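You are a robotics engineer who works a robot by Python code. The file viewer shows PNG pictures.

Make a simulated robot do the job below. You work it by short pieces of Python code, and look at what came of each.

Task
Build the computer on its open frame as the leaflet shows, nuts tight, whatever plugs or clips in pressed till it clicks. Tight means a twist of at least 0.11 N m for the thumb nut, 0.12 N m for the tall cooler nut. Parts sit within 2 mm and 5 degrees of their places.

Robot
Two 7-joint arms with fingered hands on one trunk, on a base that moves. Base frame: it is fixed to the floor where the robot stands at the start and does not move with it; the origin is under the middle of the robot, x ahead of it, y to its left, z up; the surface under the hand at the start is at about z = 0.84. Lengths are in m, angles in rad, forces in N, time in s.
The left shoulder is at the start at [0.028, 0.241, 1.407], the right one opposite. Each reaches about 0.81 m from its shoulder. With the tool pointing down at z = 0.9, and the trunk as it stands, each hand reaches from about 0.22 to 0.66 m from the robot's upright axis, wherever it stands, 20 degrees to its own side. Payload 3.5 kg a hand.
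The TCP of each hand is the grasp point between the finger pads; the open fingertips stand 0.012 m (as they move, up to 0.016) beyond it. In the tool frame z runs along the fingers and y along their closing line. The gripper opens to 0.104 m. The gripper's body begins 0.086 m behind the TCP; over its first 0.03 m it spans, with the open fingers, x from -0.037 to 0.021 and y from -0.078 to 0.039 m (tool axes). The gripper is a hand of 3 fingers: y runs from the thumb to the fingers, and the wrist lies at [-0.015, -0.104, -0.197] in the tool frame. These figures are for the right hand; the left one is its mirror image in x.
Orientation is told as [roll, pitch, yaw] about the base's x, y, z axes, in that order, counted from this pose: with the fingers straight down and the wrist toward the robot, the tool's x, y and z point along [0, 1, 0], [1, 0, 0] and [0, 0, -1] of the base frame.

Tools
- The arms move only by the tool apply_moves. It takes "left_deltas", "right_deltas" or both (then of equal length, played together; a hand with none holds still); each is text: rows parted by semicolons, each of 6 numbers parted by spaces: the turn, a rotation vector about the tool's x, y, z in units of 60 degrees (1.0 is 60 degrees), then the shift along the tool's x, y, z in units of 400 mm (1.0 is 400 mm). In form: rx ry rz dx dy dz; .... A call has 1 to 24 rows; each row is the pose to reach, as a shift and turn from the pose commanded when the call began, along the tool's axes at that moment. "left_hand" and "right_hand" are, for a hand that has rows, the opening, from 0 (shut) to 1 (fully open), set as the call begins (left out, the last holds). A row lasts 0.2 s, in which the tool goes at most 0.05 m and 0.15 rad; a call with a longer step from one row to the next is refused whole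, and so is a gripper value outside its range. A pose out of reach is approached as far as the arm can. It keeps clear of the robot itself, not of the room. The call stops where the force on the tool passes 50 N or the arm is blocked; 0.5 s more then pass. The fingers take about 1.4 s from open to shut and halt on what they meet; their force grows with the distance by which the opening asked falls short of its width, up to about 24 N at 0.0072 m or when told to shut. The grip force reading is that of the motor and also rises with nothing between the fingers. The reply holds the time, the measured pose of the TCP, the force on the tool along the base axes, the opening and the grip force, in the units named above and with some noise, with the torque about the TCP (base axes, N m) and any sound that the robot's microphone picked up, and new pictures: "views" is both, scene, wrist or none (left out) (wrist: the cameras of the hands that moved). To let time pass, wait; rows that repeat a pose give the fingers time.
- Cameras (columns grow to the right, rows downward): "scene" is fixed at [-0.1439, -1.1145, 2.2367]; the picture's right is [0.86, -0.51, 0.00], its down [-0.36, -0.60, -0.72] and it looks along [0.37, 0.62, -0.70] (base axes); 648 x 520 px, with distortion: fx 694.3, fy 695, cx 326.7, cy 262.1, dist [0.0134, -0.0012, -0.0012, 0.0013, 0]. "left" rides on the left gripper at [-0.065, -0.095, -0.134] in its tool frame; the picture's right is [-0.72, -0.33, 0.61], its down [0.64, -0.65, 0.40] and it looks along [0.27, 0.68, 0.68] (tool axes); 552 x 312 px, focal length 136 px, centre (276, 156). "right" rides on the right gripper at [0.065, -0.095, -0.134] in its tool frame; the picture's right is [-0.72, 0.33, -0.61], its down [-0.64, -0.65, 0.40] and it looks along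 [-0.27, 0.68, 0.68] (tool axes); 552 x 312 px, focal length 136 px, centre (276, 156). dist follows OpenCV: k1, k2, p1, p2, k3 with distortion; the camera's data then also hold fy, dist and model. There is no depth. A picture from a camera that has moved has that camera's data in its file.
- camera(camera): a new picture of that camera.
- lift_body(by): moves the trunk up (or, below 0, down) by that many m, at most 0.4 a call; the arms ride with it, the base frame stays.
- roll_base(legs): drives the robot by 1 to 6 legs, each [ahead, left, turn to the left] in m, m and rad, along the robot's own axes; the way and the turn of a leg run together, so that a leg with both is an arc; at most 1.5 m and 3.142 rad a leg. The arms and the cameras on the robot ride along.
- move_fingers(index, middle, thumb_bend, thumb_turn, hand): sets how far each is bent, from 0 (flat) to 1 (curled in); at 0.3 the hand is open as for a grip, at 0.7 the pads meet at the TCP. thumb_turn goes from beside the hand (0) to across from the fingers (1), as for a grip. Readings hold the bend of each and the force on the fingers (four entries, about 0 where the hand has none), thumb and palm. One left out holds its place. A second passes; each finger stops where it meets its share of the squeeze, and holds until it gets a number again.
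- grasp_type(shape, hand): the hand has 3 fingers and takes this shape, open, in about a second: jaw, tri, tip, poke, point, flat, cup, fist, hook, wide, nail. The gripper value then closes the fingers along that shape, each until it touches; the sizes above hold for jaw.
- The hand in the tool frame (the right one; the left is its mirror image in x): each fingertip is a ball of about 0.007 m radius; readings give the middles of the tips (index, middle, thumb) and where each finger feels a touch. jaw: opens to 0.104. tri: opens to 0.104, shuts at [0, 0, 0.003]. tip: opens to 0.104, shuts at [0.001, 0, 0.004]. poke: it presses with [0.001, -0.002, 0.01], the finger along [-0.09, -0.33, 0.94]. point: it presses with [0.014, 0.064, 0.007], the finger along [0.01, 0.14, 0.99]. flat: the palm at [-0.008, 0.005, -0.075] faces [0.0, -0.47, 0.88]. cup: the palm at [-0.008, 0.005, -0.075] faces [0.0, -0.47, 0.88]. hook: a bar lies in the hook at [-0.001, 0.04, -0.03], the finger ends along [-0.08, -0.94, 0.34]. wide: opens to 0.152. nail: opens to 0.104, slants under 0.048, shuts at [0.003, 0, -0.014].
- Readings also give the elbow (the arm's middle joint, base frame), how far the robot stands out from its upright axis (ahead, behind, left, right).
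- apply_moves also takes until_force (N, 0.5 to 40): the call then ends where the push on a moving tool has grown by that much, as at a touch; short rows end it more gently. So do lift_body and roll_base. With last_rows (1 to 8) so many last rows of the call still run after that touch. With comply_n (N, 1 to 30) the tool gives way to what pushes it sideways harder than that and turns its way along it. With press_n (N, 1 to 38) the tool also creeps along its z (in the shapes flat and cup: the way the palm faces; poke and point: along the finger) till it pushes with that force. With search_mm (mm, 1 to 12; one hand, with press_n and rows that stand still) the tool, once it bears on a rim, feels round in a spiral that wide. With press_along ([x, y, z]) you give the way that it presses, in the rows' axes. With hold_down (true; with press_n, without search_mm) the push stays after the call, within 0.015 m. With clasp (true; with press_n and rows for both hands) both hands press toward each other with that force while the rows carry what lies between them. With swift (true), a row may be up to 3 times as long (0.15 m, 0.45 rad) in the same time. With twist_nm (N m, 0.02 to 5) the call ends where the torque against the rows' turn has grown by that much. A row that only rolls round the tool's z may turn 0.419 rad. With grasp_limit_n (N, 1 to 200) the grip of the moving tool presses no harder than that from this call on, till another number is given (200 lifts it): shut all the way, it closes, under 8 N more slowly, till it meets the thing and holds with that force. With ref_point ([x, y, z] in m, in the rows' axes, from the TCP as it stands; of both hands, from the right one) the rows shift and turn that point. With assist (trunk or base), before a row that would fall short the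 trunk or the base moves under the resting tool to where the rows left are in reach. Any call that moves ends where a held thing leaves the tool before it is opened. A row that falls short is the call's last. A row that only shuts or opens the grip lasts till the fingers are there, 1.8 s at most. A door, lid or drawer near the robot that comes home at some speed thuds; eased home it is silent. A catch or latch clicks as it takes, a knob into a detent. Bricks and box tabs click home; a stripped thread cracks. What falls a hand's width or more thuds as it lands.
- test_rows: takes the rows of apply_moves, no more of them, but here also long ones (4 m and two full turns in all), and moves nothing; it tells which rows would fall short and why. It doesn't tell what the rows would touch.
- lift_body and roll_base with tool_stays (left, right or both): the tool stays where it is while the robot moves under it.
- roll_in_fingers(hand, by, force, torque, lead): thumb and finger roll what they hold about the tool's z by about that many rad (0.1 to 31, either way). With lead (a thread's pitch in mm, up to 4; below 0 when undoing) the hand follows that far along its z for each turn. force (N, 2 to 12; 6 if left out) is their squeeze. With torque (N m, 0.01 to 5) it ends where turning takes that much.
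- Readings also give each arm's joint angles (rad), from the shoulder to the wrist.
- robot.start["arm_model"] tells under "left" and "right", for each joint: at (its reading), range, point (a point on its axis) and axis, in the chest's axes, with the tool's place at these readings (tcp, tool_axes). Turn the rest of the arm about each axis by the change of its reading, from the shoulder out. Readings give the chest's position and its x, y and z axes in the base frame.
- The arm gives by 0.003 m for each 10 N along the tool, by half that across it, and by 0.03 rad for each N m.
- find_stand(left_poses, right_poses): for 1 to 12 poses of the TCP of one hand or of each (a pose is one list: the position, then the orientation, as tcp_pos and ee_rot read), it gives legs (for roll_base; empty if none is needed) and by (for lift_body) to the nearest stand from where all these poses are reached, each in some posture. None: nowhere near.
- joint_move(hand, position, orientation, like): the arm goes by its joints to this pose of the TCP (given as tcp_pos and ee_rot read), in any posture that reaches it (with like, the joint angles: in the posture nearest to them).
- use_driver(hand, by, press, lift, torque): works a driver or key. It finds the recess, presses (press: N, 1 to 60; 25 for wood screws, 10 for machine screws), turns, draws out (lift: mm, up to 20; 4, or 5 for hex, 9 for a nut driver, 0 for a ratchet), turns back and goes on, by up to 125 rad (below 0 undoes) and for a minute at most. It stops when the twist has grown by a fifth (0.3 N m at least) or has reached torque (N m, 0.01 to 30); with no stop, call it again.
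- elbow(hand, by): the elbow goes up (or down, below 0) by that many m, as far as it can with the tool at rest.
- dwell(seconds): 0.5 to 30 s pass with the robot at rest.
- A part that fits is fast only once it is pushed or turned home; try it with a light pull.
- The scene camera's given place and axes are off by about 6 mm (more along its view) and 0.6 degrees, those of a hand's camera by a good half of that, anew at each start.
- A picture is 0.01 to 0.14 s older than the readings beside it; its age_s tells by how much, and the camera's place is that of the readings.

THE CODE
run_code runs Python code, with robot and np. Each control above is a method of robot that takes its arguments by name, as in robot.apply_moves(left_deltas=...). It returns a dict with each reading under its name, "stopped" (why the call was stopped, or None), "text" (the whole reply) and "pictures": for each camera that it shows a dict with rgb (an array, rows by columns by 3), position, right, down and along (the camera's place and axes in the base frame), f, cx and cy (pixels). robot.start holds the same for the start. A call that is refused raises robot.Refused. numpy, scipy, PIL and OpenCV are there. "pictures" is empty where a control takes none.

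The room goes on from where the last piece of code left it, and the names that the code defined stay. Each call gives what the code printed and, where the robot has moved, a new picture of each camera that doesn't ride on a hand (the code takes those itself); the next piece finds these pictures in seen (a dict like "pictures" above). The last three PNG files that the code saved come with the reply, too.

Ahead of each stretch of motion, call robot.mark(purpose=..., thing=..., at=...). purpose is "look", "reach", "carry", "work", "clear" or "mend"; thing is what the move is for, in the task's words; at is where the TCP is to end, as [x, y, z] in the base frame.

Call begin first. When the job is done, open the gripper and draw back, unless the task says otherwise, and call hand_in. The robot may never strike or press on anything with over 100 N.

Request:
begin()

```text
The code runs in /workdir/runs/start0.
time: 0.0
left_tcp_pos: [0.3565, 0.2044, 1.1054]
left_ee_rot: [-0.002, -0.001, 0.001]
left_wrist_force: [-0.7, -0.9, 0.4]
left_ft_torque: [-0.05, 0.01, -0.01]
left_gripper_width: 0.1037
left_finger_force: 0.1
left_shape: jaw
left_bend: [0.3, 0.3, 0.3, 0.97]
left_finger forces: [0.1, 0.0, 0.0, 0.1, 0.1, 0.0]
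left_fingertips: [[-0.006, 0.0579, 0.0027], [0.0105, 0.0586, 0.0043], [0.0001, -0.0594, 0.0019]]
left_joint angles: [0.065, 0.298, -0.243, 2.468, 0.101, -1.808, 0.394]
left_elbow: [0.069, 0.3219, 1.1197]
right_tcp_pos: [0.4251, -0.1052, 1.1603]
right_ee_rot: [0.0, 0.001, 0.0]
right_wrist_force: [-0.1, -0.4, -0.2]
right_ft_torque: [0.0, 0.0, -0.02]
right_gripper_width: 0.1037
right_finger_force: 0.0
right_shape: jaw
right_bend: [0.3, 0.3, 0.3, 0.97]
right_finger forces: [0.0, 0.0, 0.0, 0.1, 0.1, 0.1]
right_fingertips: [[0.0061, 0.0572, 0.003], [-0.0102, 0.059, 0.0037], [0.0004, -0.0593, 0.0018]]
right_joint angles: [0.456, 0.016, -0.466, 2.178, -0.087, -1.979, 0.424]
right_elbow: [0.1781, -0.234, 1.1426]
trunk travel left (down, up): [-0.502, 0.252]
robot x, y, heading: [-0.0013, -0.0009, 0.004]
stands out: [0.501, 0.24, 0.385, 0.302]
chest position: [0.0073, 0.0006, 1.4078]
chest axes: [[0.9998, 0.0, -0.0222], [0.0, 1.0, 0.0], [0.0222, 0.0, 0.9998]]
at 0 s; pictures: scene
```

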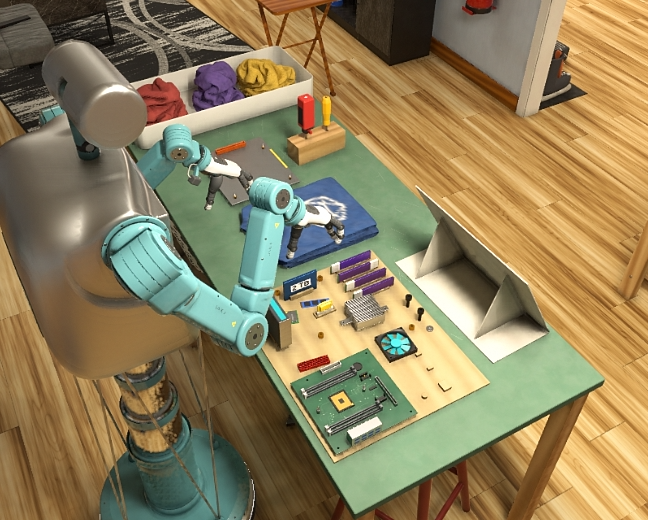

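```python
from PIL import Image
import cv2, json
def save(name, rgb, s=1, box=None):
    im = Image.fromarray(np.asarray(rgb).astype(np.uint8))
    if box: im = im.crop(box)
    im = im.resize((int(im.width*s), int(im.height*s)), Image.LANCZOS)
    im.save(name)
print(robot.start.keys())
print({k:v for k,v in robot.start['pictures']['scene'].items() if k!='rgb'})
print(robot.start['arm_model'])
sc = robot.camera(camera='scene')['pictures']['scene']
L = robot.camera(camera='left')['pictures']['left']
R = robot.camera(camera='right')['pictures']['right']
print({k:v for k,v in R.items() if k!='rgb'})
save('sc.png', sc['rgb'], 4, (240,220,560,480))
save('l.png', L['rgb'], 2.5)
save('r.png', R['rgb'], 2.5)
```

```text
dict_keys(['stopped', 'text', 'time', 'left_tcp_pos', 'left_ee_rot', 'left_wrist_force', 'left_ft_torque', 'left_gripper_width', 'left_finger_force', 'left_shape', 'left_bend', 'left_finger forces', 'left_fingertips', 'left_joint angles', 'left_elbow', 'right_tcp_pos', 'right_ee_rot', 'right_wrist_force', 'right_ft_torque', 'right_gripper_width', 'right_finger_force', 'right_shape', 'right_bend', 'right_finger forces', 'right_fingertips', 'right_joint angles', 'right_elbow', 'trunk travel left (down, up)', 'robot x, y, heading', 'stands out', 'chest position', 'chest axes', 'pictures', 'arm_model'])
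{'position': array([-0.1439, -1.1145,  2.2367]), 'right': array([ 0.8588, -0.5123,  0.    ]), 'down': array([-0.3562, -0.5972, -0.7187]), 'along': array([ 0.3682,  0.6172, -0.6953]), 'f': 694.3, 'cx': 326.7, 'cy': 262.1, 'fy': 695.0, 'dist': array([ 0.0134, -0.0012, -0.0012,  0.0013,  0.    ]), 'model': 'radial', 'age_s': 0.033}
{'left': {'at': [0.06493, 0.29828, -0.24243, 2.4672, 0.10175, -1.80764, 0.39357], 'range': [[-1.15192, 2.96706], [-0.40143, 2.56563], [-2.56563, 2.56563], [0.03491, 2.51327], [-2.86234, 2.86234], [-2.00713, 2.00713], [-3.00197, 3.00197]], 'point': [[0.02, 0.1735, 0.0], [0.02, 0.2405, 0.0], [0.0256, 0.2671, -0.0863], [0.0667, 0.3225, -0.2879], [0.1394, 0.2895, -0.2392], [0.2453, 0.2189, -0.0991], [0.2794, 0.2189, -0.1422]], 'axis': [[0.0, -1.0, 0.0], [0.9979, 0.0, 0.0648], [-0.062, -0.2938, 0.9538], [-0.2211, -0.9279, -0.3002], [-0.5594, 0.3728, -0.7403], [-0.3011, -0.9235, -0.2375], [-0.6194, 0.0, 0.7851]], 'slides': [False, False, False, False, False, False, False], 'tcp': [0.3541, 0.2038, -0.2939], 'tool_axes': [[0.0, 1.0, 0.0], [0.9998, 0.0, 0.0222], [0.0222, 0.0, -0.9998]]}, 'right': {'at': [0.45605, 0.01623, -0.46565, 2.178, -0.08762, -1.97973, 0.42446], 'range': [[-1.15192, 2.96706], [-0.40143, 2.56563], [-2.56563, 2.56563], [0.03491, 2.51327], [-2.86234, 2.86234], [-2.00713, 2.00713], [-3.00197, 3.00197]], 'point': [[0.02, -0.1735, 0.0], [0.02, -0.2405, 0.0], [0.0598, -0.242, -0.0812], [0.176, -0.2325, -0.2596], [0.2361, -0.1919, -0.2005], [0.3137, -0.1203, -0.0434], [0.3478, -0.1203, -0.0866]], 'axis': [[0.0, -1.0, 0.0], [-0.8978, 0.0, -0.4404], [0.4404, -0.0162, -0.8977], [0.3968, -0.8934, 0.2108], [0.4101, 0.378, 0.83], [0.3234, -0.9112, 0.2552], [0.6193, -0.0001, -0.7851]], 'slides': [False, False, False, False, False, False, False], 'tcp':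 [0.4225, -0.1052, -0.2383], 'tool_axes': [[0.0, 1.0, -0.0001], [0.9998, 0.0, 0.0221], [0.0221, -0.0001, -0.9998]]}}
{'position': array([ 0.3302, -0.0406,  1.2943]), 'right': array([ 0.326 , -0.7194,  0.6134]), 'down': array([-0.6523, -0.6408, -0.4049]), 'along': array([ 0.6843, -0.2681, -0.6781]), 'f': 135.9, 'cx': 276.0, 'cy': 156.0, 'age_s': 0.033}
at 0 s; pictures: sc.png, l.png, r.png
```

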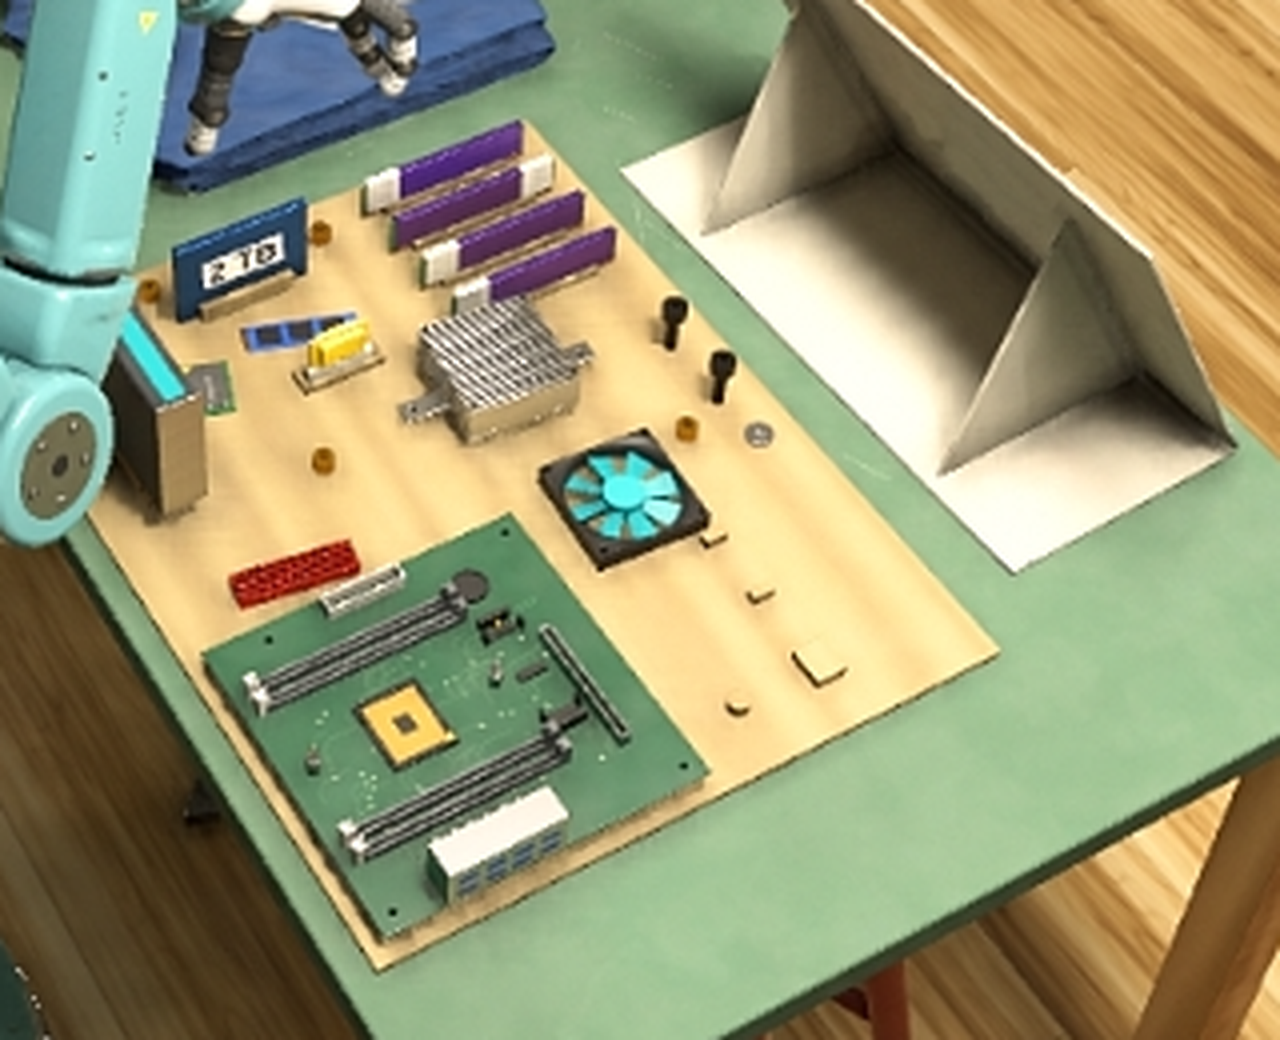

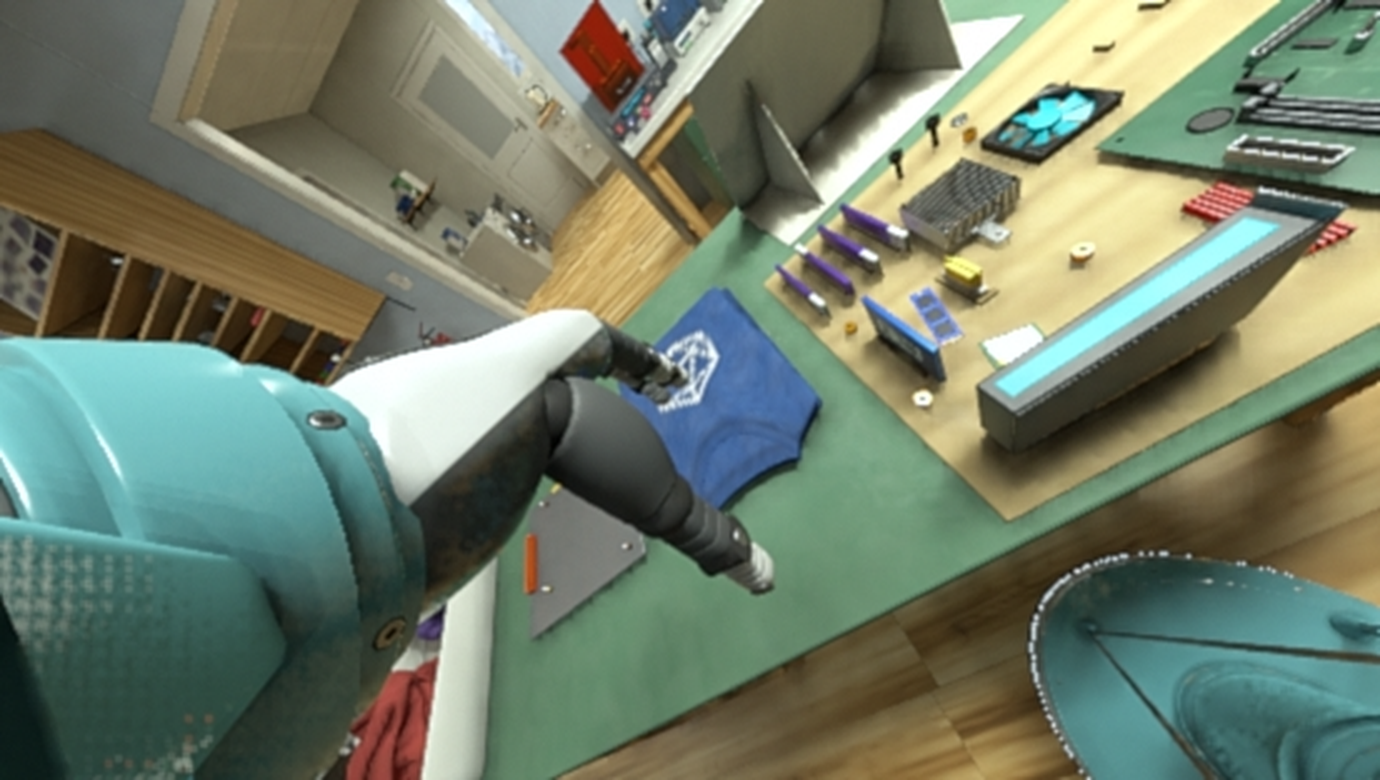

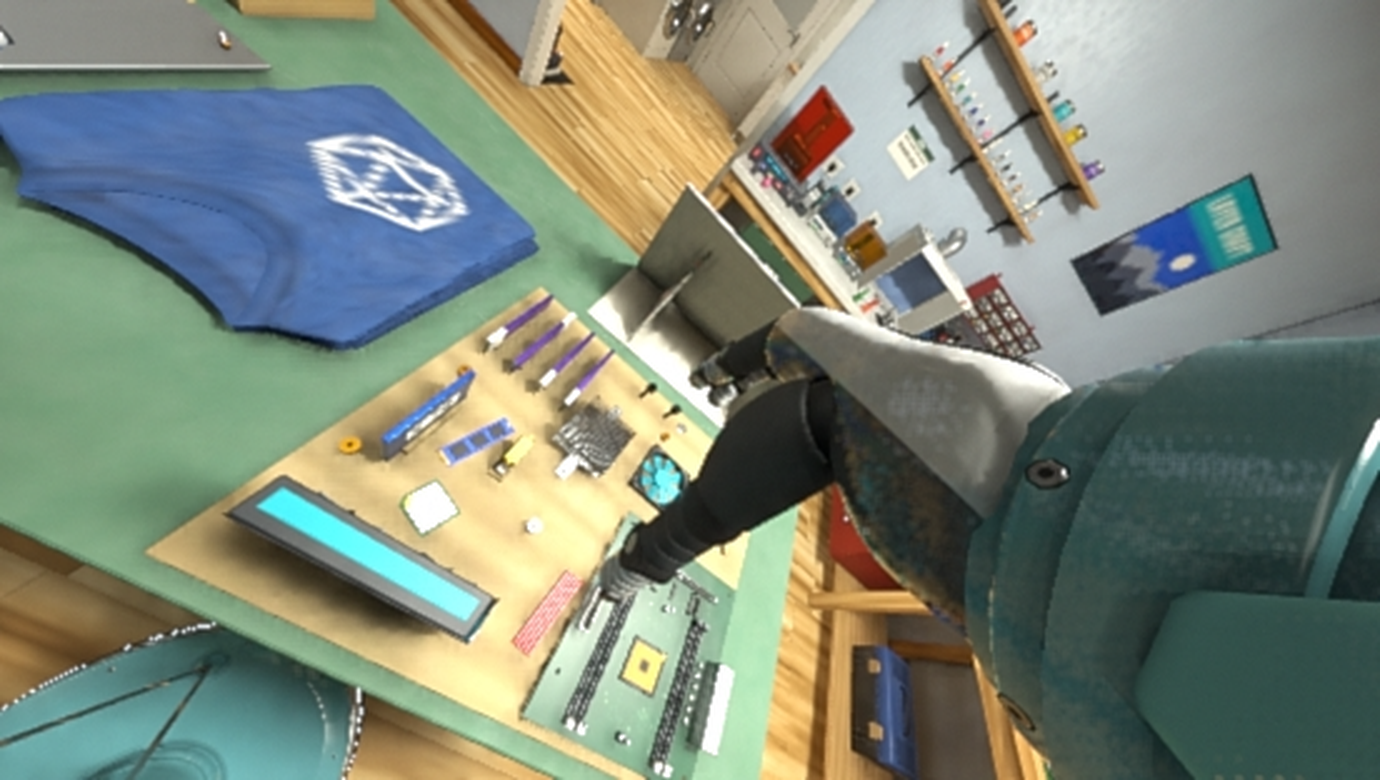

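```python
from scipy.spatial.transform import Rotation as Rot
np.set_printoptions(precision=4, suppress=True, linewidth=160)
def ray(c,u,v):
    f=c['f']; fy=c.get('fy',f)
    if 'dist' in c and c['dist'] is not None:
        K=np.array([[f,0,c['cx']],[0,fy,c['cy']],[0,0,1]])
        x,y=cv2.undistortPoints(np.array([[[u,v]]],float),K,np.array(c['dist']))[0,0]
    else:
        x=(u-c['cx'])/f; y=(v-c['cy'])/fy
    d=x*np.array(c['right'])+y*np.array(c['down'])+np.array(c['along'])
    return np.array(c['position']), d/np.linalg.norm(d)
def onz(c,u,v,z):
    o,d=ray(c,u,v); return o+d*(z-o[2])/d[2]
def proj(c,P):
    P=np.atleast_2d(P)-np.array(c['position'])
    X=np.stack([P@np.array(c['right']),P@np.array(c['down']),P@np.array(c['along'])],1)
    x=X[:,0]/X[:,2]; y=X[:,1]/X[:,2]
    if 'dist' in c and c['dist'] is not None:
        k1,k2,p1,p2,k3=c['dist']; r2=x*x+y*y; k=1+k1*r2+k2*r2**2+k3*r2**3
        x,y=x*k+2*p1*x*y+p2*(r2+2*x*x), y*k+p1*(r2+2*y*y)+2*p2*x*y
    return np.stack([c['f']*x+c['cx'],c.get('fy',c['f'])*y+c['cy']],1)
def tri(obs):
    A=np.zeros((3,3));b=np.zeros(3);rs=[]
    for c,u,v in obs:
        o,d=ray(c,u,v);M=np.eye(3)-np.outer(d,d);A+=M;b+=M@o;rs.append((o,M))
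    P=np.linalg.solve(A,b)
    return P,[round(float(np.linalg.norm(M@(P-o))),4) for o,M in rs]
def s4(u,v): return 240+u/4-0.5,220+v/4-0.5
for n,(u,v) in dict(board_fr=(380,970),board_br=(998,652),board_bl=(525,120),stand1=(622,170),stand2=(1015,573),stand3=(1236,447)).items():
    print(n,onz(sc,*s4(u,v),0.84))
for n,(u,v) in dict(tab_br=(605,381),tab_fr=(357,516),tab_left=(165,215),tab_b2=(345,135)).items():
    print(n,onz(sc,u,v,0.84))
print(tri([(sc,*s4(525,120)),(R,541/2.5,288/2.5),(L,765/2.5,283/2.5)]))
print(tri([(sc,*s4(622,170)),(R,588/2.5,312/2.5)]))
print(tri([(sc,416,186),(R,690/2.5,184/2.5),(L,690/2.5,97/2.5)]))
save('sc.png', sc['rgb'], 2.2)
```

```text
board_fr [ 0.2824 -0.4336  0.84  ]
board_br [ 0.7199 -0.4427  0.84  ]
board_bl [0.7346 0.1046 0.84  ]
stand1 [0.7656 0.0244 0.84  ]
stand2 [ 0.7688 -0.4014  0.84  ]
stand3 [ 0.9608 -0.3958  0.84  ]
tab_br [ 0.9665 -0.5841  0.84  ]
tab_fr [ 0.2578 -0.5648  0.84  ]
tab_left [0.2714 0.5636 0.84  ]
tab_b2 [0.9849 0.6507 0.84  ]
(array([0.7204, 0.0865, 0.8575]), [0.003, 0.0002, 0.0028])
(array([0.7572, 0.0148, 0.8502]), [0.0015, 0.0015])
(array([0.8053, 0.0145, 1.1017]), [0.0043, 0.003, 0.0054])
at 0 s; pictures: sc.png
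```

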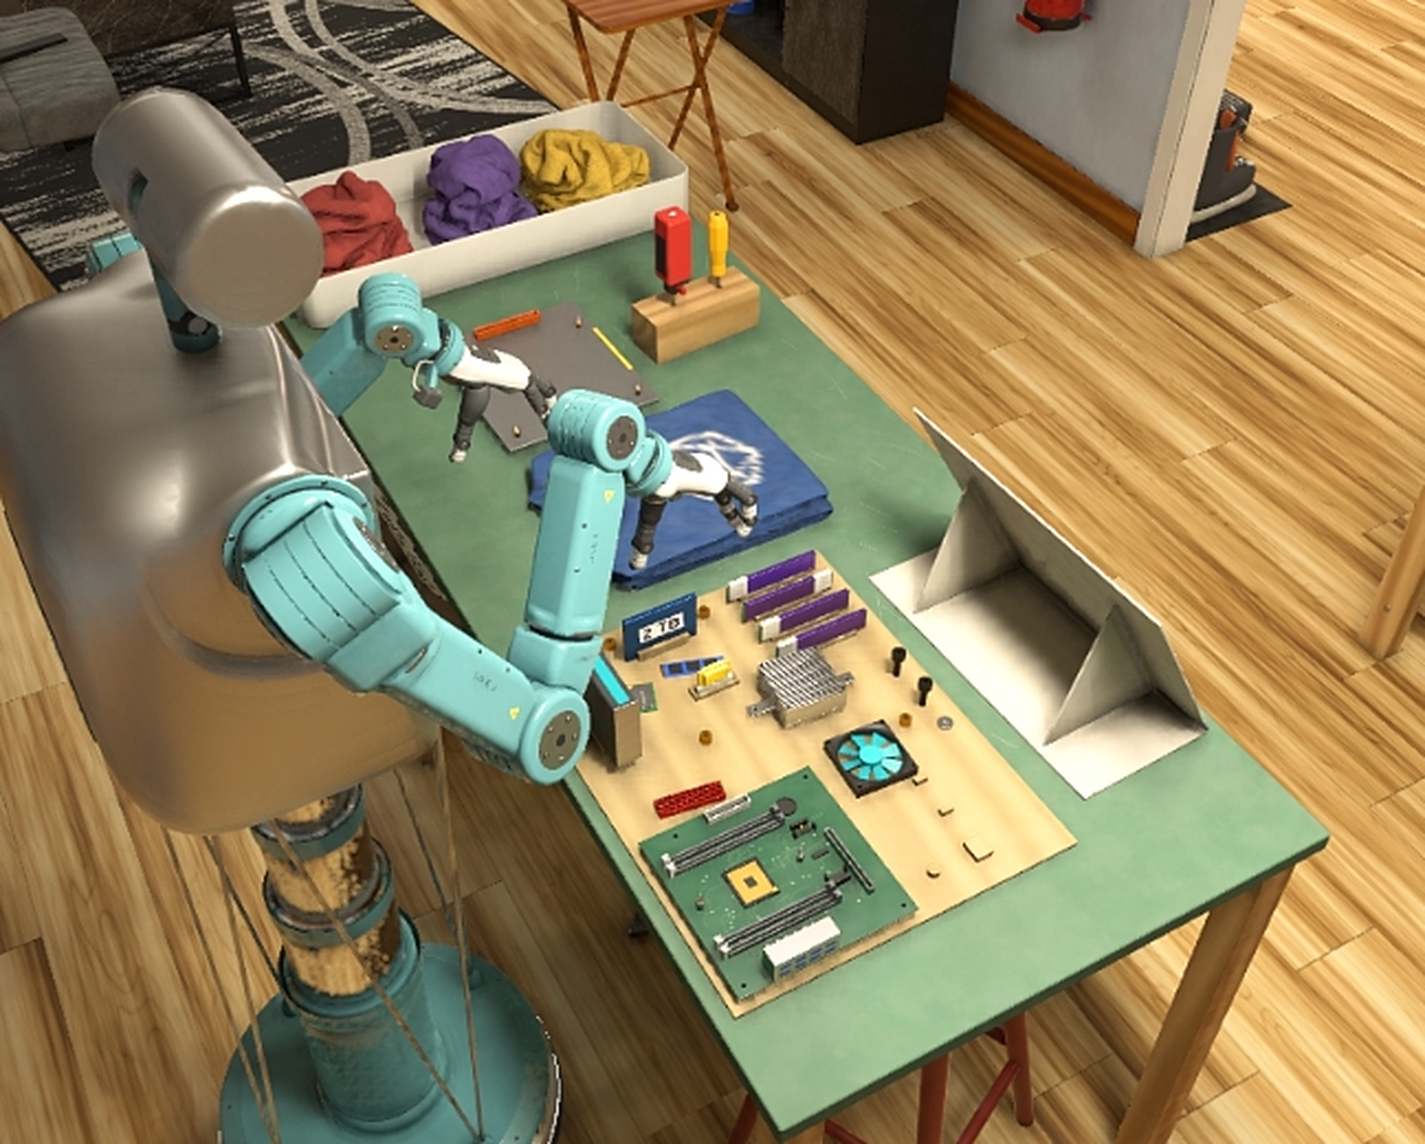

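```python
import time
def ortho(c,z,x0,x1,y0,y1,res):
    # top-down: picture up = +x, picture left = +y
    xs=np.arange(x1,x0,-res); ys=np.arange(y1,y0,-res)
    X,Y=np.meshgrid(xs,ys,indexing='ij')
    P=np.stack([X.ravel(),Y.ravel(),np.full(X.size,z)],1)
    uv=proj(c,P); dep=(P-np.array(c['position']))@np.array(c['along'])
    uv[dep<0.01]=-100
    return cv2.remap(np.asarray(c['rgb']).astype(np.uint8),uv[:,0].reshape(X.shape).astype(np.float32),uv[:,1].reshape(X.shape).astype(np.float32),cv2.INTER_CUBIC)
def grid(im,x0,x1,y0,y1,res,step,fmt='%.2f'):
    im=im.copy()
    for x in np.arange(np.ceil(x0/step)*step,x1,step):
        r=int(round((x1-x)/res)); ov=im.copy(); cv2.line(ov,(0,r),(im.shape[1],r),(255,0,255),1); im=cv2.addWeighted(ov,0.35,im,0.65,0); cv2.putText(im,fmt%x,(2,r-2),0,0.4,(255,255,0),1)
    for y in np.arange(np.ceil(y0/step)*step,y1,step):
        r=int(round((y1-y)/res)); ov=im.copy(); cv2.line(ov,(r,0),(r,im.shape[0]),(255,0,255),1); im=cv2.addWeighted(ov,0.35,im,0.65,0); cv2.putText(im,fmt%y,(r+2,12),0,0.4,(255,255,0),1)
    return im
B=(-1.0,3.5,-3.0,1.5,0.005)
for n,c in (('a',sc),('b',R),('c',L)):
    save(n+'.png',grid(ortho(c,0,*B),*B,0.5))
print(onz(sc,1375/2.2,653/2.2,0))
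```

```text
[2.052  0.0115 0.    ]
at 0 s; pictures: a.png, b.png, c.png
```

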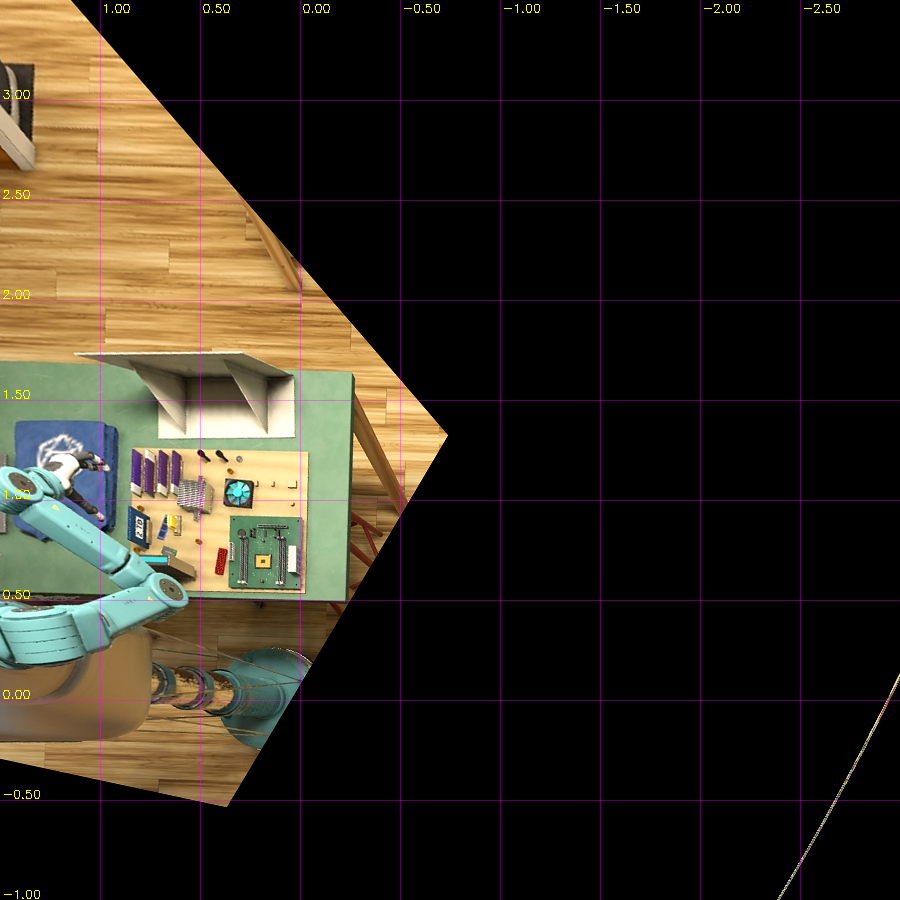

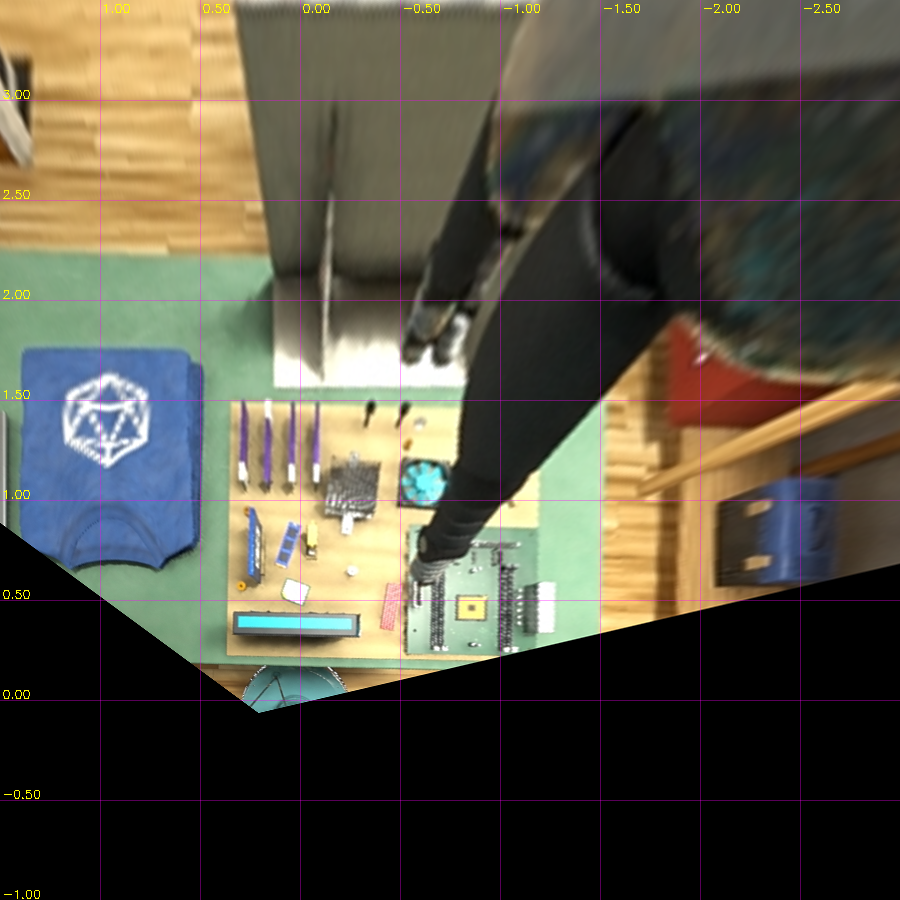

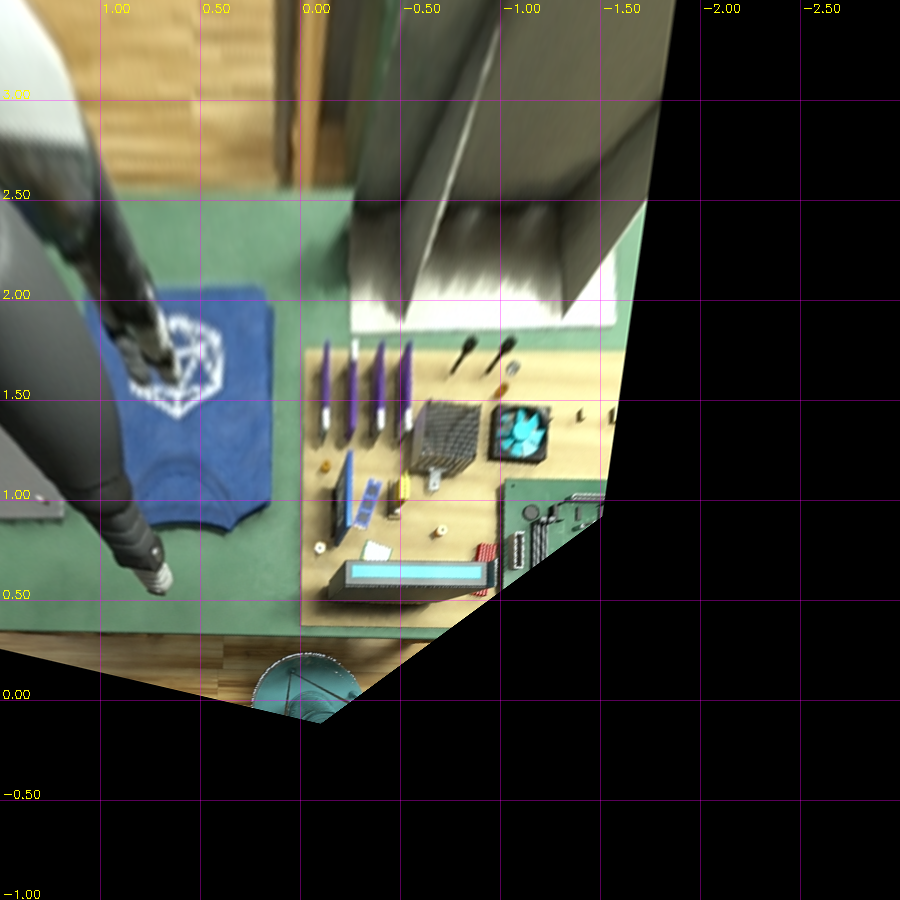

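```python
R0=np.array([[0,1,0],[1,0,0],[0,0,-1.]]).T
def Rof(rpy): return Rot.from_euler('xyz',rpy).as_matrix()@R0
def rpyof(Rm): return Rot.from_matrix(Rm@R0.T).as_euler('xyz')
ST={'r':robot.start}
def upd(r):
    ST['r']=r; return r
def pose(h,r=None):
    r=r or ST['r']; return np.array(r[h+'_tcp_pos'],float),Rof(r[h+'_ee_rot'])
def avgcam(name,n=4):
    ps=[robot.camera(camera=name)['pictures'][name] for _ in range(n)]
    c=dict(ps[-1]); c['rgb']=np.mean([p['rgb'].astype(float) for p in ps],0)
    for k in ('position','right','down','along'): c[k]=np.mean([p[k] for p in ps],0)
    return c
sc0=avgcam('scene',8); R00=avgcam('right',6); L00=avgcam('left',6)
robot.mark(purpose='look',thing='leaflet',at=[0.95,-0.2,1.05])
r=upd(robot.roll_base(legs=[[0,-0.35,-0.45]]))
print(r['text'])
R1=avgcam('right',3); L1=avgcam('left',3)
B=(-1.0,3.0,-3.0,1.0,0.005)
save('b.png',grid(ortho(R1,0,*B),*B,0.5))
save('r.png',R1['rgb'],2.2);save('l.png',L1['rgb'],2.2)
```

```text
time: 2.6
left_tcp_pos: [0.3307, -0.306, 1.1059]
left_ee_rot: [0.0, 0.0, -0.448]
left_wrist_force: [-0.1, 0.6, -1.0]
left_ft_torque: [-0.02, 0.0, -0.03]
left_gripper_width: 0.1037
left_finger_force: 0.1
left_shape: jaw
left_bend: [0.3, 0.3, 0.3, 0.97]
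left_finger forces: [0.0, 0.1, 0.1, 0.1, 0.0, 0.1]
left_fingertips: [[-0.006, 0.0579, 0.0027], [0.0105, 0.0586, 0.0043], [0.0001, -0.0594, 0.0019]]
left_joint angles: [0.065, 0.298, -0.243, 2.468, 0.101, -1.808, 0.394]
left_elbow: [0.1253, -0.0726, 1.1193]
right_tcp_pos: [0.26, -0.6144, 1.1613]
right_ee_rot: [-0.001, 0.0, -0.448]
right_wrist_force: [0.6, -0.1, 0.6]
right_ft_torque: [0.02, 0.01, 0.03]
right_gripper_width: 0.1037
right_finger_force: 0.0
right_shape: jaw
right_bend: [0.3, 0.3, 0.3, 0.97]
right_finger forces: [0.0, 0.0, 0.0, 0.1, 0.0, 0.0]
right_fingertips: [[0.0061, 0.0572, 0.003], [-0.0102, 0.059, 0.0037], [0.0004, -0.0593, 0.0018]]
right_joint angles: [0.456, 0.016, -0.466, 2.178, -0.087, -1.979, 0.424]
right_elbow: [-0.0156, -0.6206, 1.1451]
trunk travel left (down, up): [-0.502, 0.252]
robot x, y, heading: [-0.076, -0.3368, -0.446]
stands out: [0.501, 0.24, 0.384, 0.303]
chest position: [-0.0691, -0.3397, 1.4073]
chest axes: [[0.9012, -0.4329, -0.0222], [0.433, 0.9014, 0.0008], [0.0197, -0.0103, 0.9998]]
at 3 s; pictures: scene, b.png, r.png, l.png
```

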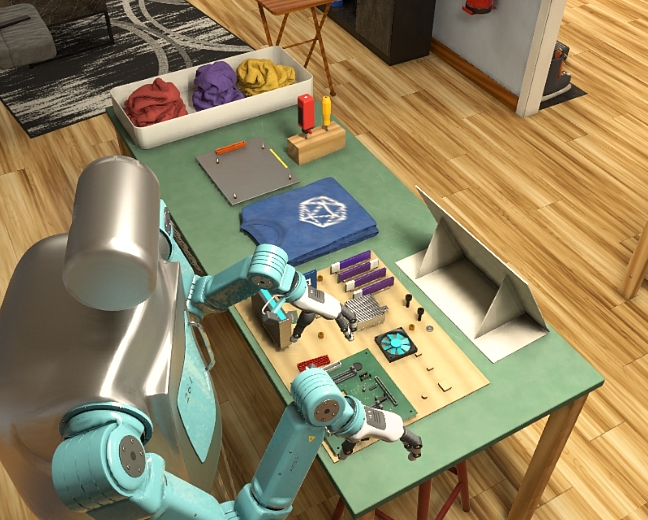

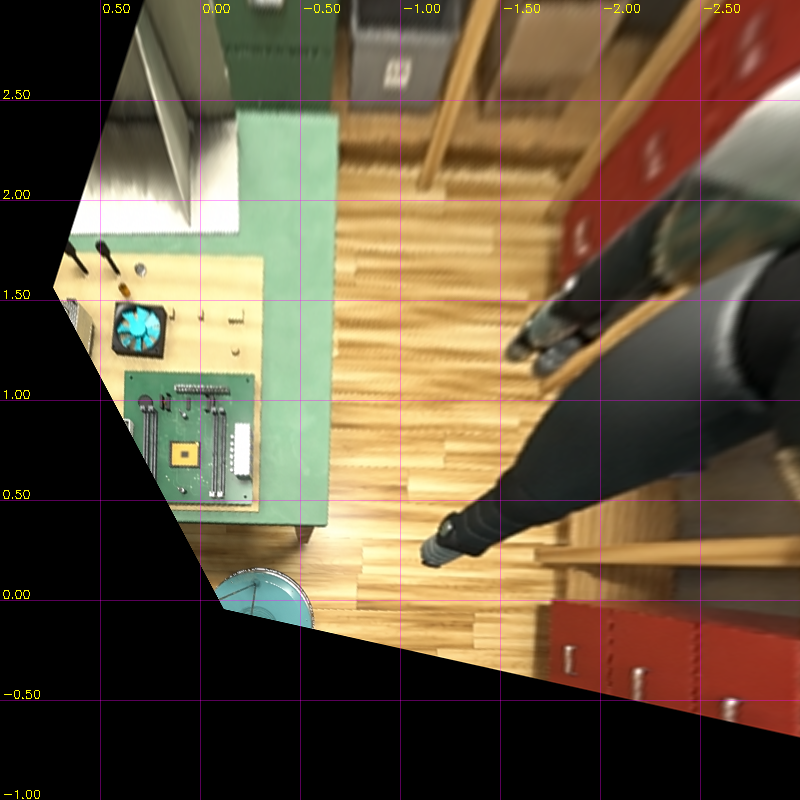

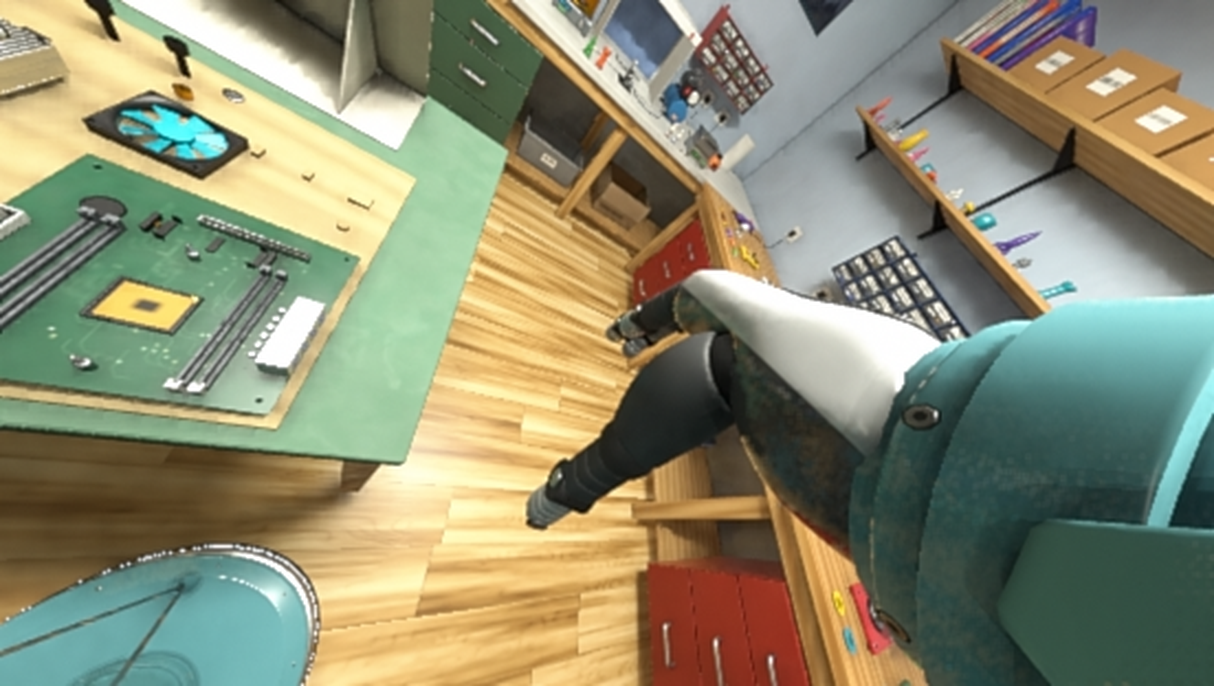

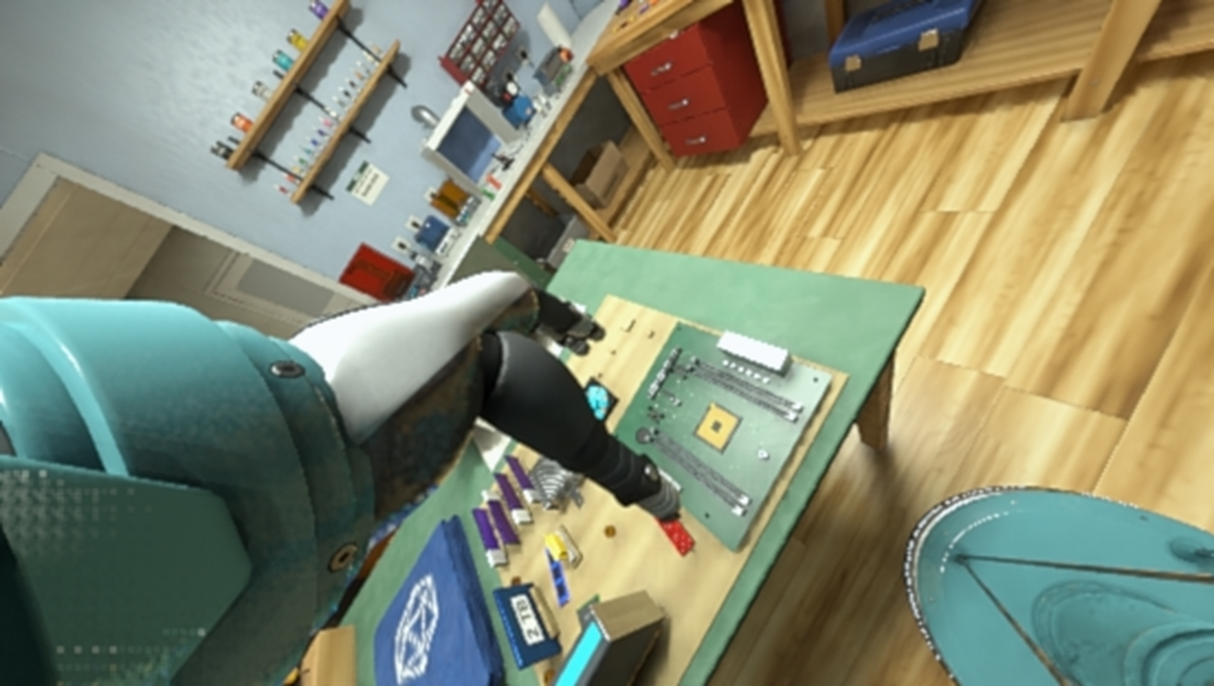

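```python
from scipy.optimize import least_squares
AM=robot.start['arm_model']
def fk_chest(h,q,allpts=False):
    m=AM[h]; Rm=np.eye(3); t=np.zeros(3); pts=[]
    for i in range(7):
        p=np.array(m['point'][i]); a=np.array(m['axis'][i]); a=a/np.linalg.norm(a)
        pts.append(Rm@p+t)
        Ri=Rot.from_rotvec(a*(q[i]-m['at'][i])).as_matrix()
        t=Rm@(p-Ri@p)+t; Rm=Rm@Ri
    P=Rm@np.array(m['tcp'])+t; RR=Rm@np.array(m['tool_axes']).T
    return (P,RR,pts) if allpts else (P,RR)
def chest(r=None):
    r=r or ST['r']; return np.array(r['chest position']),np.array(r['chest axes']).T
for h in ('left','right'):
    cp,cR=chest(); P,RR=fk_chest(h,ST['r'][h+'_joint angles']); print(cp+cR@P,pose(h)[0],rpyof(cR@RR))
cp,cR=chest(); print(cR)
def ony(c,u,v,y):
    o,d=ray(c,u,v); return o+d*(y-o[1])/d[1]
print(ony(sc,*s4(1152,258),-0.40),ony(sc,*s4(1236,447),-0.40), ony(sc,416,186,0.015))
print(tri([(sc,*s4(1015,573)),(R1,394/2.2,148/2.2)]),tri([(sc,*s4(998,652)),(R1,415/2.2,180/2.2),(L1,608/2.2,294/2.2)]),tri([(sc,*s4(380,970)),(R1,276/2.2,429/2.2),(L1,849/2.2,374/2.2)]))
print(tri([(sc,605,381),(R1,506/2.2,147/2.2),(L1,576/2.2,240/2.2)]),tri([(sc,357,516),(R1,405/2.2,462/2.2),(L1,923/2.2,287/2.2)]))
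for h,c in (('right',R1),('left',L1)):
    p,Rm=pose(h); print(Rm.T@(c['position']-p),Rm.T@c['right'],Rm.T@c['down'],Rm.T@c['along'])
```

```text
[ 0.3323 -0.3064  1.106 ] [ 0.3307 -0.306   1.1059] [ 0.0006 -0.0006 -0.4476]
[ 0.2616 -0.6147  1.1596] [ 0.26   -0.6144  1.1613] [ 0.001  -0.0003 -0.4464]
[[ 0.9012  0.433   0.0197]
 [-0.4329  0.9014 -0.0103]
 [-0.0222  0.0008  0.9998]]
[ 0.8153 -0.4     1.098 ] [ 0.9543 -0.4     0.8483] [0.8039 0.015  1.1072]
(array([ 0.7638, -0.4038,  0.8507]), [0.0029, 0.0029]) (array([ 0.7119, -0.4484,  0.8541]), [0.0011, 0.0015, 0.0004]) (array([ 0.2823, -0.4411,  0.8567]), [0.0048, 0.0022, 0.0031])
(array([ 0.9738, -0.5758,  0.8427]), [0.0104, 0.0086, 0.002]) (array([ 0.2636, -0.5624,  0.8379]), [0.0051, 0.0035, 0.0047])
[ 0.0644 -0.0938 -0.1343] [-0.7209  0.3265 -0.6113] [-0.6398 -0.6528  0.4057] [-0.2666  0.6835  0.6795]
[-0.0647 -0.0933 -0.1344] [-0.7192 -0.3262  0.6135] [ 0.6409 -0.6522  0.4047] [0.2681 0.6843 0.6781]
at 3 s; pictures: none, as the robot has not moved
```

```python
from scipy.optimize import minimize
def orthon(M):
    U,_,V=np.linalg.svd(M); return U@V
CAM={'right':(np.array([0.0645,-0.094,-0.1343]),orthon(np.array([[-0.7205,0.3263,-0.612],[-0.6402,-0.6525,0.4053],[-0.267,0.684,0.679]]).T)),
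     'left':(np.array([-0.0645,-0.094,-0.1343]),orthon(np.array([[-0.7205,-0.3263,0.612],[0.6402,-0.6525,0.4053],[0.267,0.684,0.679]]).T))}
def camat(h,P,Rm):
    t,C=CAM[h]; W=Rm@C
    return dict(position=P+Rm@t,right=W[:,0],down=W[:,1],along=W[:,2],f=135.9,cx=276.,cy=156.)
def chest_at(x,y,th,z=1.4075):
    Rz=Rot.from_euler('z',th).as_matrix()
    return np.array([x,y,z])+Rz@np.array([0.0085,0,0]),Rz@Rot.from_euler('y',0.0222).as_matrix()
def ik(h,P,Rm,q0=None,ch=None,w=0.002):
    cp,cR=ch or chest(); rg=np.array(AM[h]['range']); q0=np.array(ST['r'][h+'_joint angles'] if q0 is None else q0)
    q0=np.clip(q0,rg[:,0]+1e-3,rg[:,1]-1e-3)
    def f(q):
        p,R_=fk_chest(h,q); return np.r_[cp+cR@p-P,0.2*Rot.from_matrix(cR@R_@Rm.T).as_rotvec(),w*(q-q0)]
    s=least_squares(f,q0,bounds=(rg[:,0],rg[:,1])); return s.x,np.linalg.norm(s.fun[:6])
LB=np.array([0.954,0,0.85]);LT=np.array([0.810,0,1.10]); up=(LT-LB)/np.linalg.norm(LT-LB); nrm=np.array([up[2],0,-up[0]])
G=np.array([LB+(LT-LB)*a+np.array([0,y,0]) for a in np.linspace(0,1,4) for y in np.linspace(-0.40,0.015,5)])
handpts=np.array([[0.006,0.07,0.012],[-0.02,0.07,0.012],[0,-0.068,0.012],[0.065,-0.095,-0.134],[0,0.074,-0.05]])
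ch=chest_at(1.36,-0.62,2.25)
def evalp(x,h='right'):
    P=x[:3];Rm=Rof(x[3:]);c=camat(h,P,Rm);uv=proj(c,G)
    dep=(G-c['position'])@c['along']
    pen=np.sum(np.maximum(0,8-uv[:,0])**2+np.maximum(0,8-uv[:,1])**2+np.maximum(0,uv[:,1]-304)**2+np.maximum(0,np.minimum(uv[:,0]-232,uv[:,1]-112+0*uv[:,0]))**2+np.maximum(0,uv[:,0]-420)**2)*1e-3+np.sum(np.maximum(0,0.03-dep))*100
    J=np.stack([(proj(c,G+1e-3*np.array([0,1,0]))-uv),(proj(c,G+1e-3*up)-uv)],2); sv=np.linalg.svd(J,compute_uv=False)[:,1]
    clr=((handpts@Rm.T+P-LB)@nrm).min()
    return pen,sv,clr,uv
def cost(x):
    pen,sv,clr,uv=evalp(x); return pen+np.mean(1/sv**2)+1e4*max(0,0.04-clr)**2*10
res=[]
rng=np.random.default_rng(0)
for k in range(14):
    x0=np.r_[0.95,-0.2+rng.normal()*0.05,1.05,rng.normal()*0.4,-0.9+rng.normal()*0.3,2.9+rng.normal()*0.4]
    s=minimize(cost,x0,method='Powell',options=dict(maxiter=30)); pen,sv,clr,uv=evalp(s.x)
    q,e=ik('right',s.x[:3],Rof(s.x[3:]),ch=ch)
    print(round(s.fun,2),s.x,round(pen,2),sv.min().round(2),sv.mean().round(2),round(clr,3),round(e,3),q.round(2))
```

```text
3.98 [ 0.9425  0.0877  1.072   0.3047 -0.2957  3.1703] 0.14 0.5 0.51 0.04 0.139 [ 1.21 -0.01  0.23  0.2   0.8  -0.76 -1.26]
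4.08 [ 0.9463  0.0942  1.0632  0.3201 -0.3281  3.1714] 0.14 0.49 0.5 0.04 0.144 [ 1.2  -0.    0.24  0.2   0.83 -0.76 -1.29]
4.12 [ 0.845  -0.0205  1.2411 -0.0595 -0.2294  3.5002] 0.15 0.5 0.5 0.04 0.105 [ 1.46 -0.22  0.12  0.2   0.63 -0.85 -1.25]
4.37 [ 0.8596  0.0256  1.2169  0.1346 -0.2717  3.3432] 0.31 0.5 0.5 0.04 0.126 [ 1.41 -0.15  0.14  0.2   0.7  -0.82 -1.15]
3.96 [ 0.9617  0.0972  1.039   0.4334 -0.2863  3.0577] 0.13 0.49 0.51 0.04 0.146 [ 1.16  0.01  0.26  0.2   0.82 -0.75 -1.19]
3.87 [ 0.9693  0.0944  1.0214  0.9005 -0.2283  2.6685] 0.15 0.49 0.52 0.04 0.15 [ 1.09  0.03  0.4   0.2   0.93 -0.72 -0.85]
3.71 [ 0.9179  0.0888  1.1125  0.7605 -0.2493  2.7772] 0.04 0.5 0.52 0.04 0.145 [ 1.23 -0.02  0.31  0.2   0.86 -0.72 -0.79]
3.12 [ 0.849  -0.1179  1.2238 -0.4765 -0.1533  3.7843] 0.02 0.5 0.57 0.04 0.037 [ 1.44 -0.33  0.03  0.2   0.62 -0.86 -1.57]
3.7 [ 0.9915  0.0876  0.9851  0.7518 -0.2334  2.7721] 0.04 0.5 0.52 0.04 0.146 [ 1.06  0.04  0.36  0.2   0.9  -0.72 -0.99]
2.88 [ 0.848  -0.152   1.2252 -0.6457 -0.062   3.8524] 0.02 0.51 0.6 0.04 0.013 [ 1.43 -0.39 -0.05  0.21  0.59 -0.84 -1.62]
3.68 [ 1.0496  0.0816  0.8851  0.7559 -0.2164  2.7666] 0.07 0.5 0.53 0.04 0.16 [ 0.93  0.08  0.39  0.2   0.95 -0.7  -1.14]
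2.82 [ 0.8649 -0.1882  1.1922 -0.7207 -0.0677  3.875 ] 0.04 0.49 0.61 0.04 0.0 [ 1.1  -0.31 -0.4   0.75  0.65 -0.95 -1.42]
3.83 [ 0.9076  0.083   1.1311  0.7094 -0.2429  2.8039] 0.1 0.49 0.52 0.04 0.142 [ 1.26 -0.04  0.3   0.2   0.81 -0.73 -0.77]
5.64 [ 1.0724  0.0643  0.9604  1.0688 -0.2875  2.4022] 0.41 0.34 0.45 0.109 0.105 [ 0.92  0.12  0.62  0.2   1.08 -0.82 -1.02]
at 3 s; pictures: none, as the robot has not moved
```

```python
def legs_to(wps,cur=None):
    x,y,th=cur if cur is not None else ST['r']['robot x, y, heading']; out=[]
    for X,Y,TH in wps:
        t=(TH-th+np.pi)%(2*np.pi)-np.pi
        d=np.array([[np.cos(th),np.sin(th)],[-np.sin(th),np.cos(th)]])@np.array([X-x,Y-y])
        V=np.eye(2) if abs(t)<1e-5 else np.array([[np.sin(t),-(1-np.cos(t))],[1-np.cos(t),np.sin(t)]])/t
        a=np.linalg.solve(V,d); out.append([float(a[0]),float(a[1]),float(t)]); x,y,th=X,Y,TH
    return out
def path(legs,cur=None,n=12):
    x,y,th=cur if cur is not None else ST['r']['robot x, y, heading']; out=[]
    for a,l,t in legs:
        for i in range(n):
            m=th+t/n/2; x+=(a*np.cos(m)-l*np.sin(m))/n; y+=(a*np.sin(m)+l*np.cos(m))/n; th+=t/n; out.append((x,y,th))
    return np.array(out)
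def tabdist(p):
    dx=np.maximum(np.maximum(0.26-p[:,0],p[:,0]-0.975),0); dy=np.maximum(-0.58-p[:,1],0); return np.hypot(dx,dy)
lg=legs_to([(0.15,-0.98,0.15),(1.0,-1.03,1.1),(1.38,-0.55,2.35)])
p=path(lg); print(np.round(lg,3), tabdist(p).min(), p[:,1].min())
lh=np.stack([p[:,0]+0.356*np.cos(p[:,2])-0.204*np.sin(p[:,2]),p[:,1]+0.356*np.sin(p[:,2])+0.204*np.cos(p[:,2])],1)
print(lh[12::2].round(2).tolist())
if tabdist(p).min()>0.31:
    robot.mark(purpose='look',thing='leaflet',at=[0.95,-0.2,1.1])
    r=upd(robot.roll_base(legs=lg)); print(r['stopped'],r['robot x, y, heading'],r['left_tcp_pos'],r['right_tcp_pos'])
    R2=avgcam('right',4); L2=avgcam('left',4)
    save('r.png',R2['rgb'],2.5);save('l.png',L2['rgb'],2.5)
```

```text
[[ 0.323 -0.612  0.596]
 [ 0.686 -0.559  0.95 ]
 [ 0.444 -0.48   1.25 ]] 0.2875549474709394 -1.109391518928545
[[0.52, -0.74], [0.6, -0.75], [0.69, -0.74], [0.78, -0.72], [0.87, -0.69], [0.94, -0.65], [0.99, -0.61], [1.0, -0.58], [1.01, -0.55], [1.01, -0.51], [1.01, -0.48], [0.99, -0.45]]
at 3 s; pictures: none, as the robot has not moved
```

```python
lg=legs_to([(0.06,-0.98,0.1),(1.0,-1.03,1.1),(1.38,-0.55,2.35)])
p=path(lg); print(np.round(lg,3), tabdist(p).min(), p[:,1].min())
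if tabdist(p).min()>0.31:
    robot.mark(purpose='look',thing='leaflet',at=[0.95,-0.2,1.1])
    r=upd(robot.roll_base(legs=lg)); print(r['stopped'],r['robot x, y, heading'],r['left_tcp_pos'],r['right_tcp_pos'])
    R2=avgcam('right',4); L2=avgcam('left',4)
    save('r.png',R2['rgb'],2.5);save('l.png',L2['rgb'],2.5)
```

```text
[[ 0.248 -0.618  0.546]
 [ 0.78  -0.597  1.   ]
 [ 0.444 -0.48   1.25 ]] 0.32411883632765753 -1.1260468902499414
None [1.3581, -0.5299, 2.388] [0.9567, -0.4317, 1.1059] [1.1163, -0.159, 1.1598]
at 14 s; pictures: scene, r.png, l.png
```

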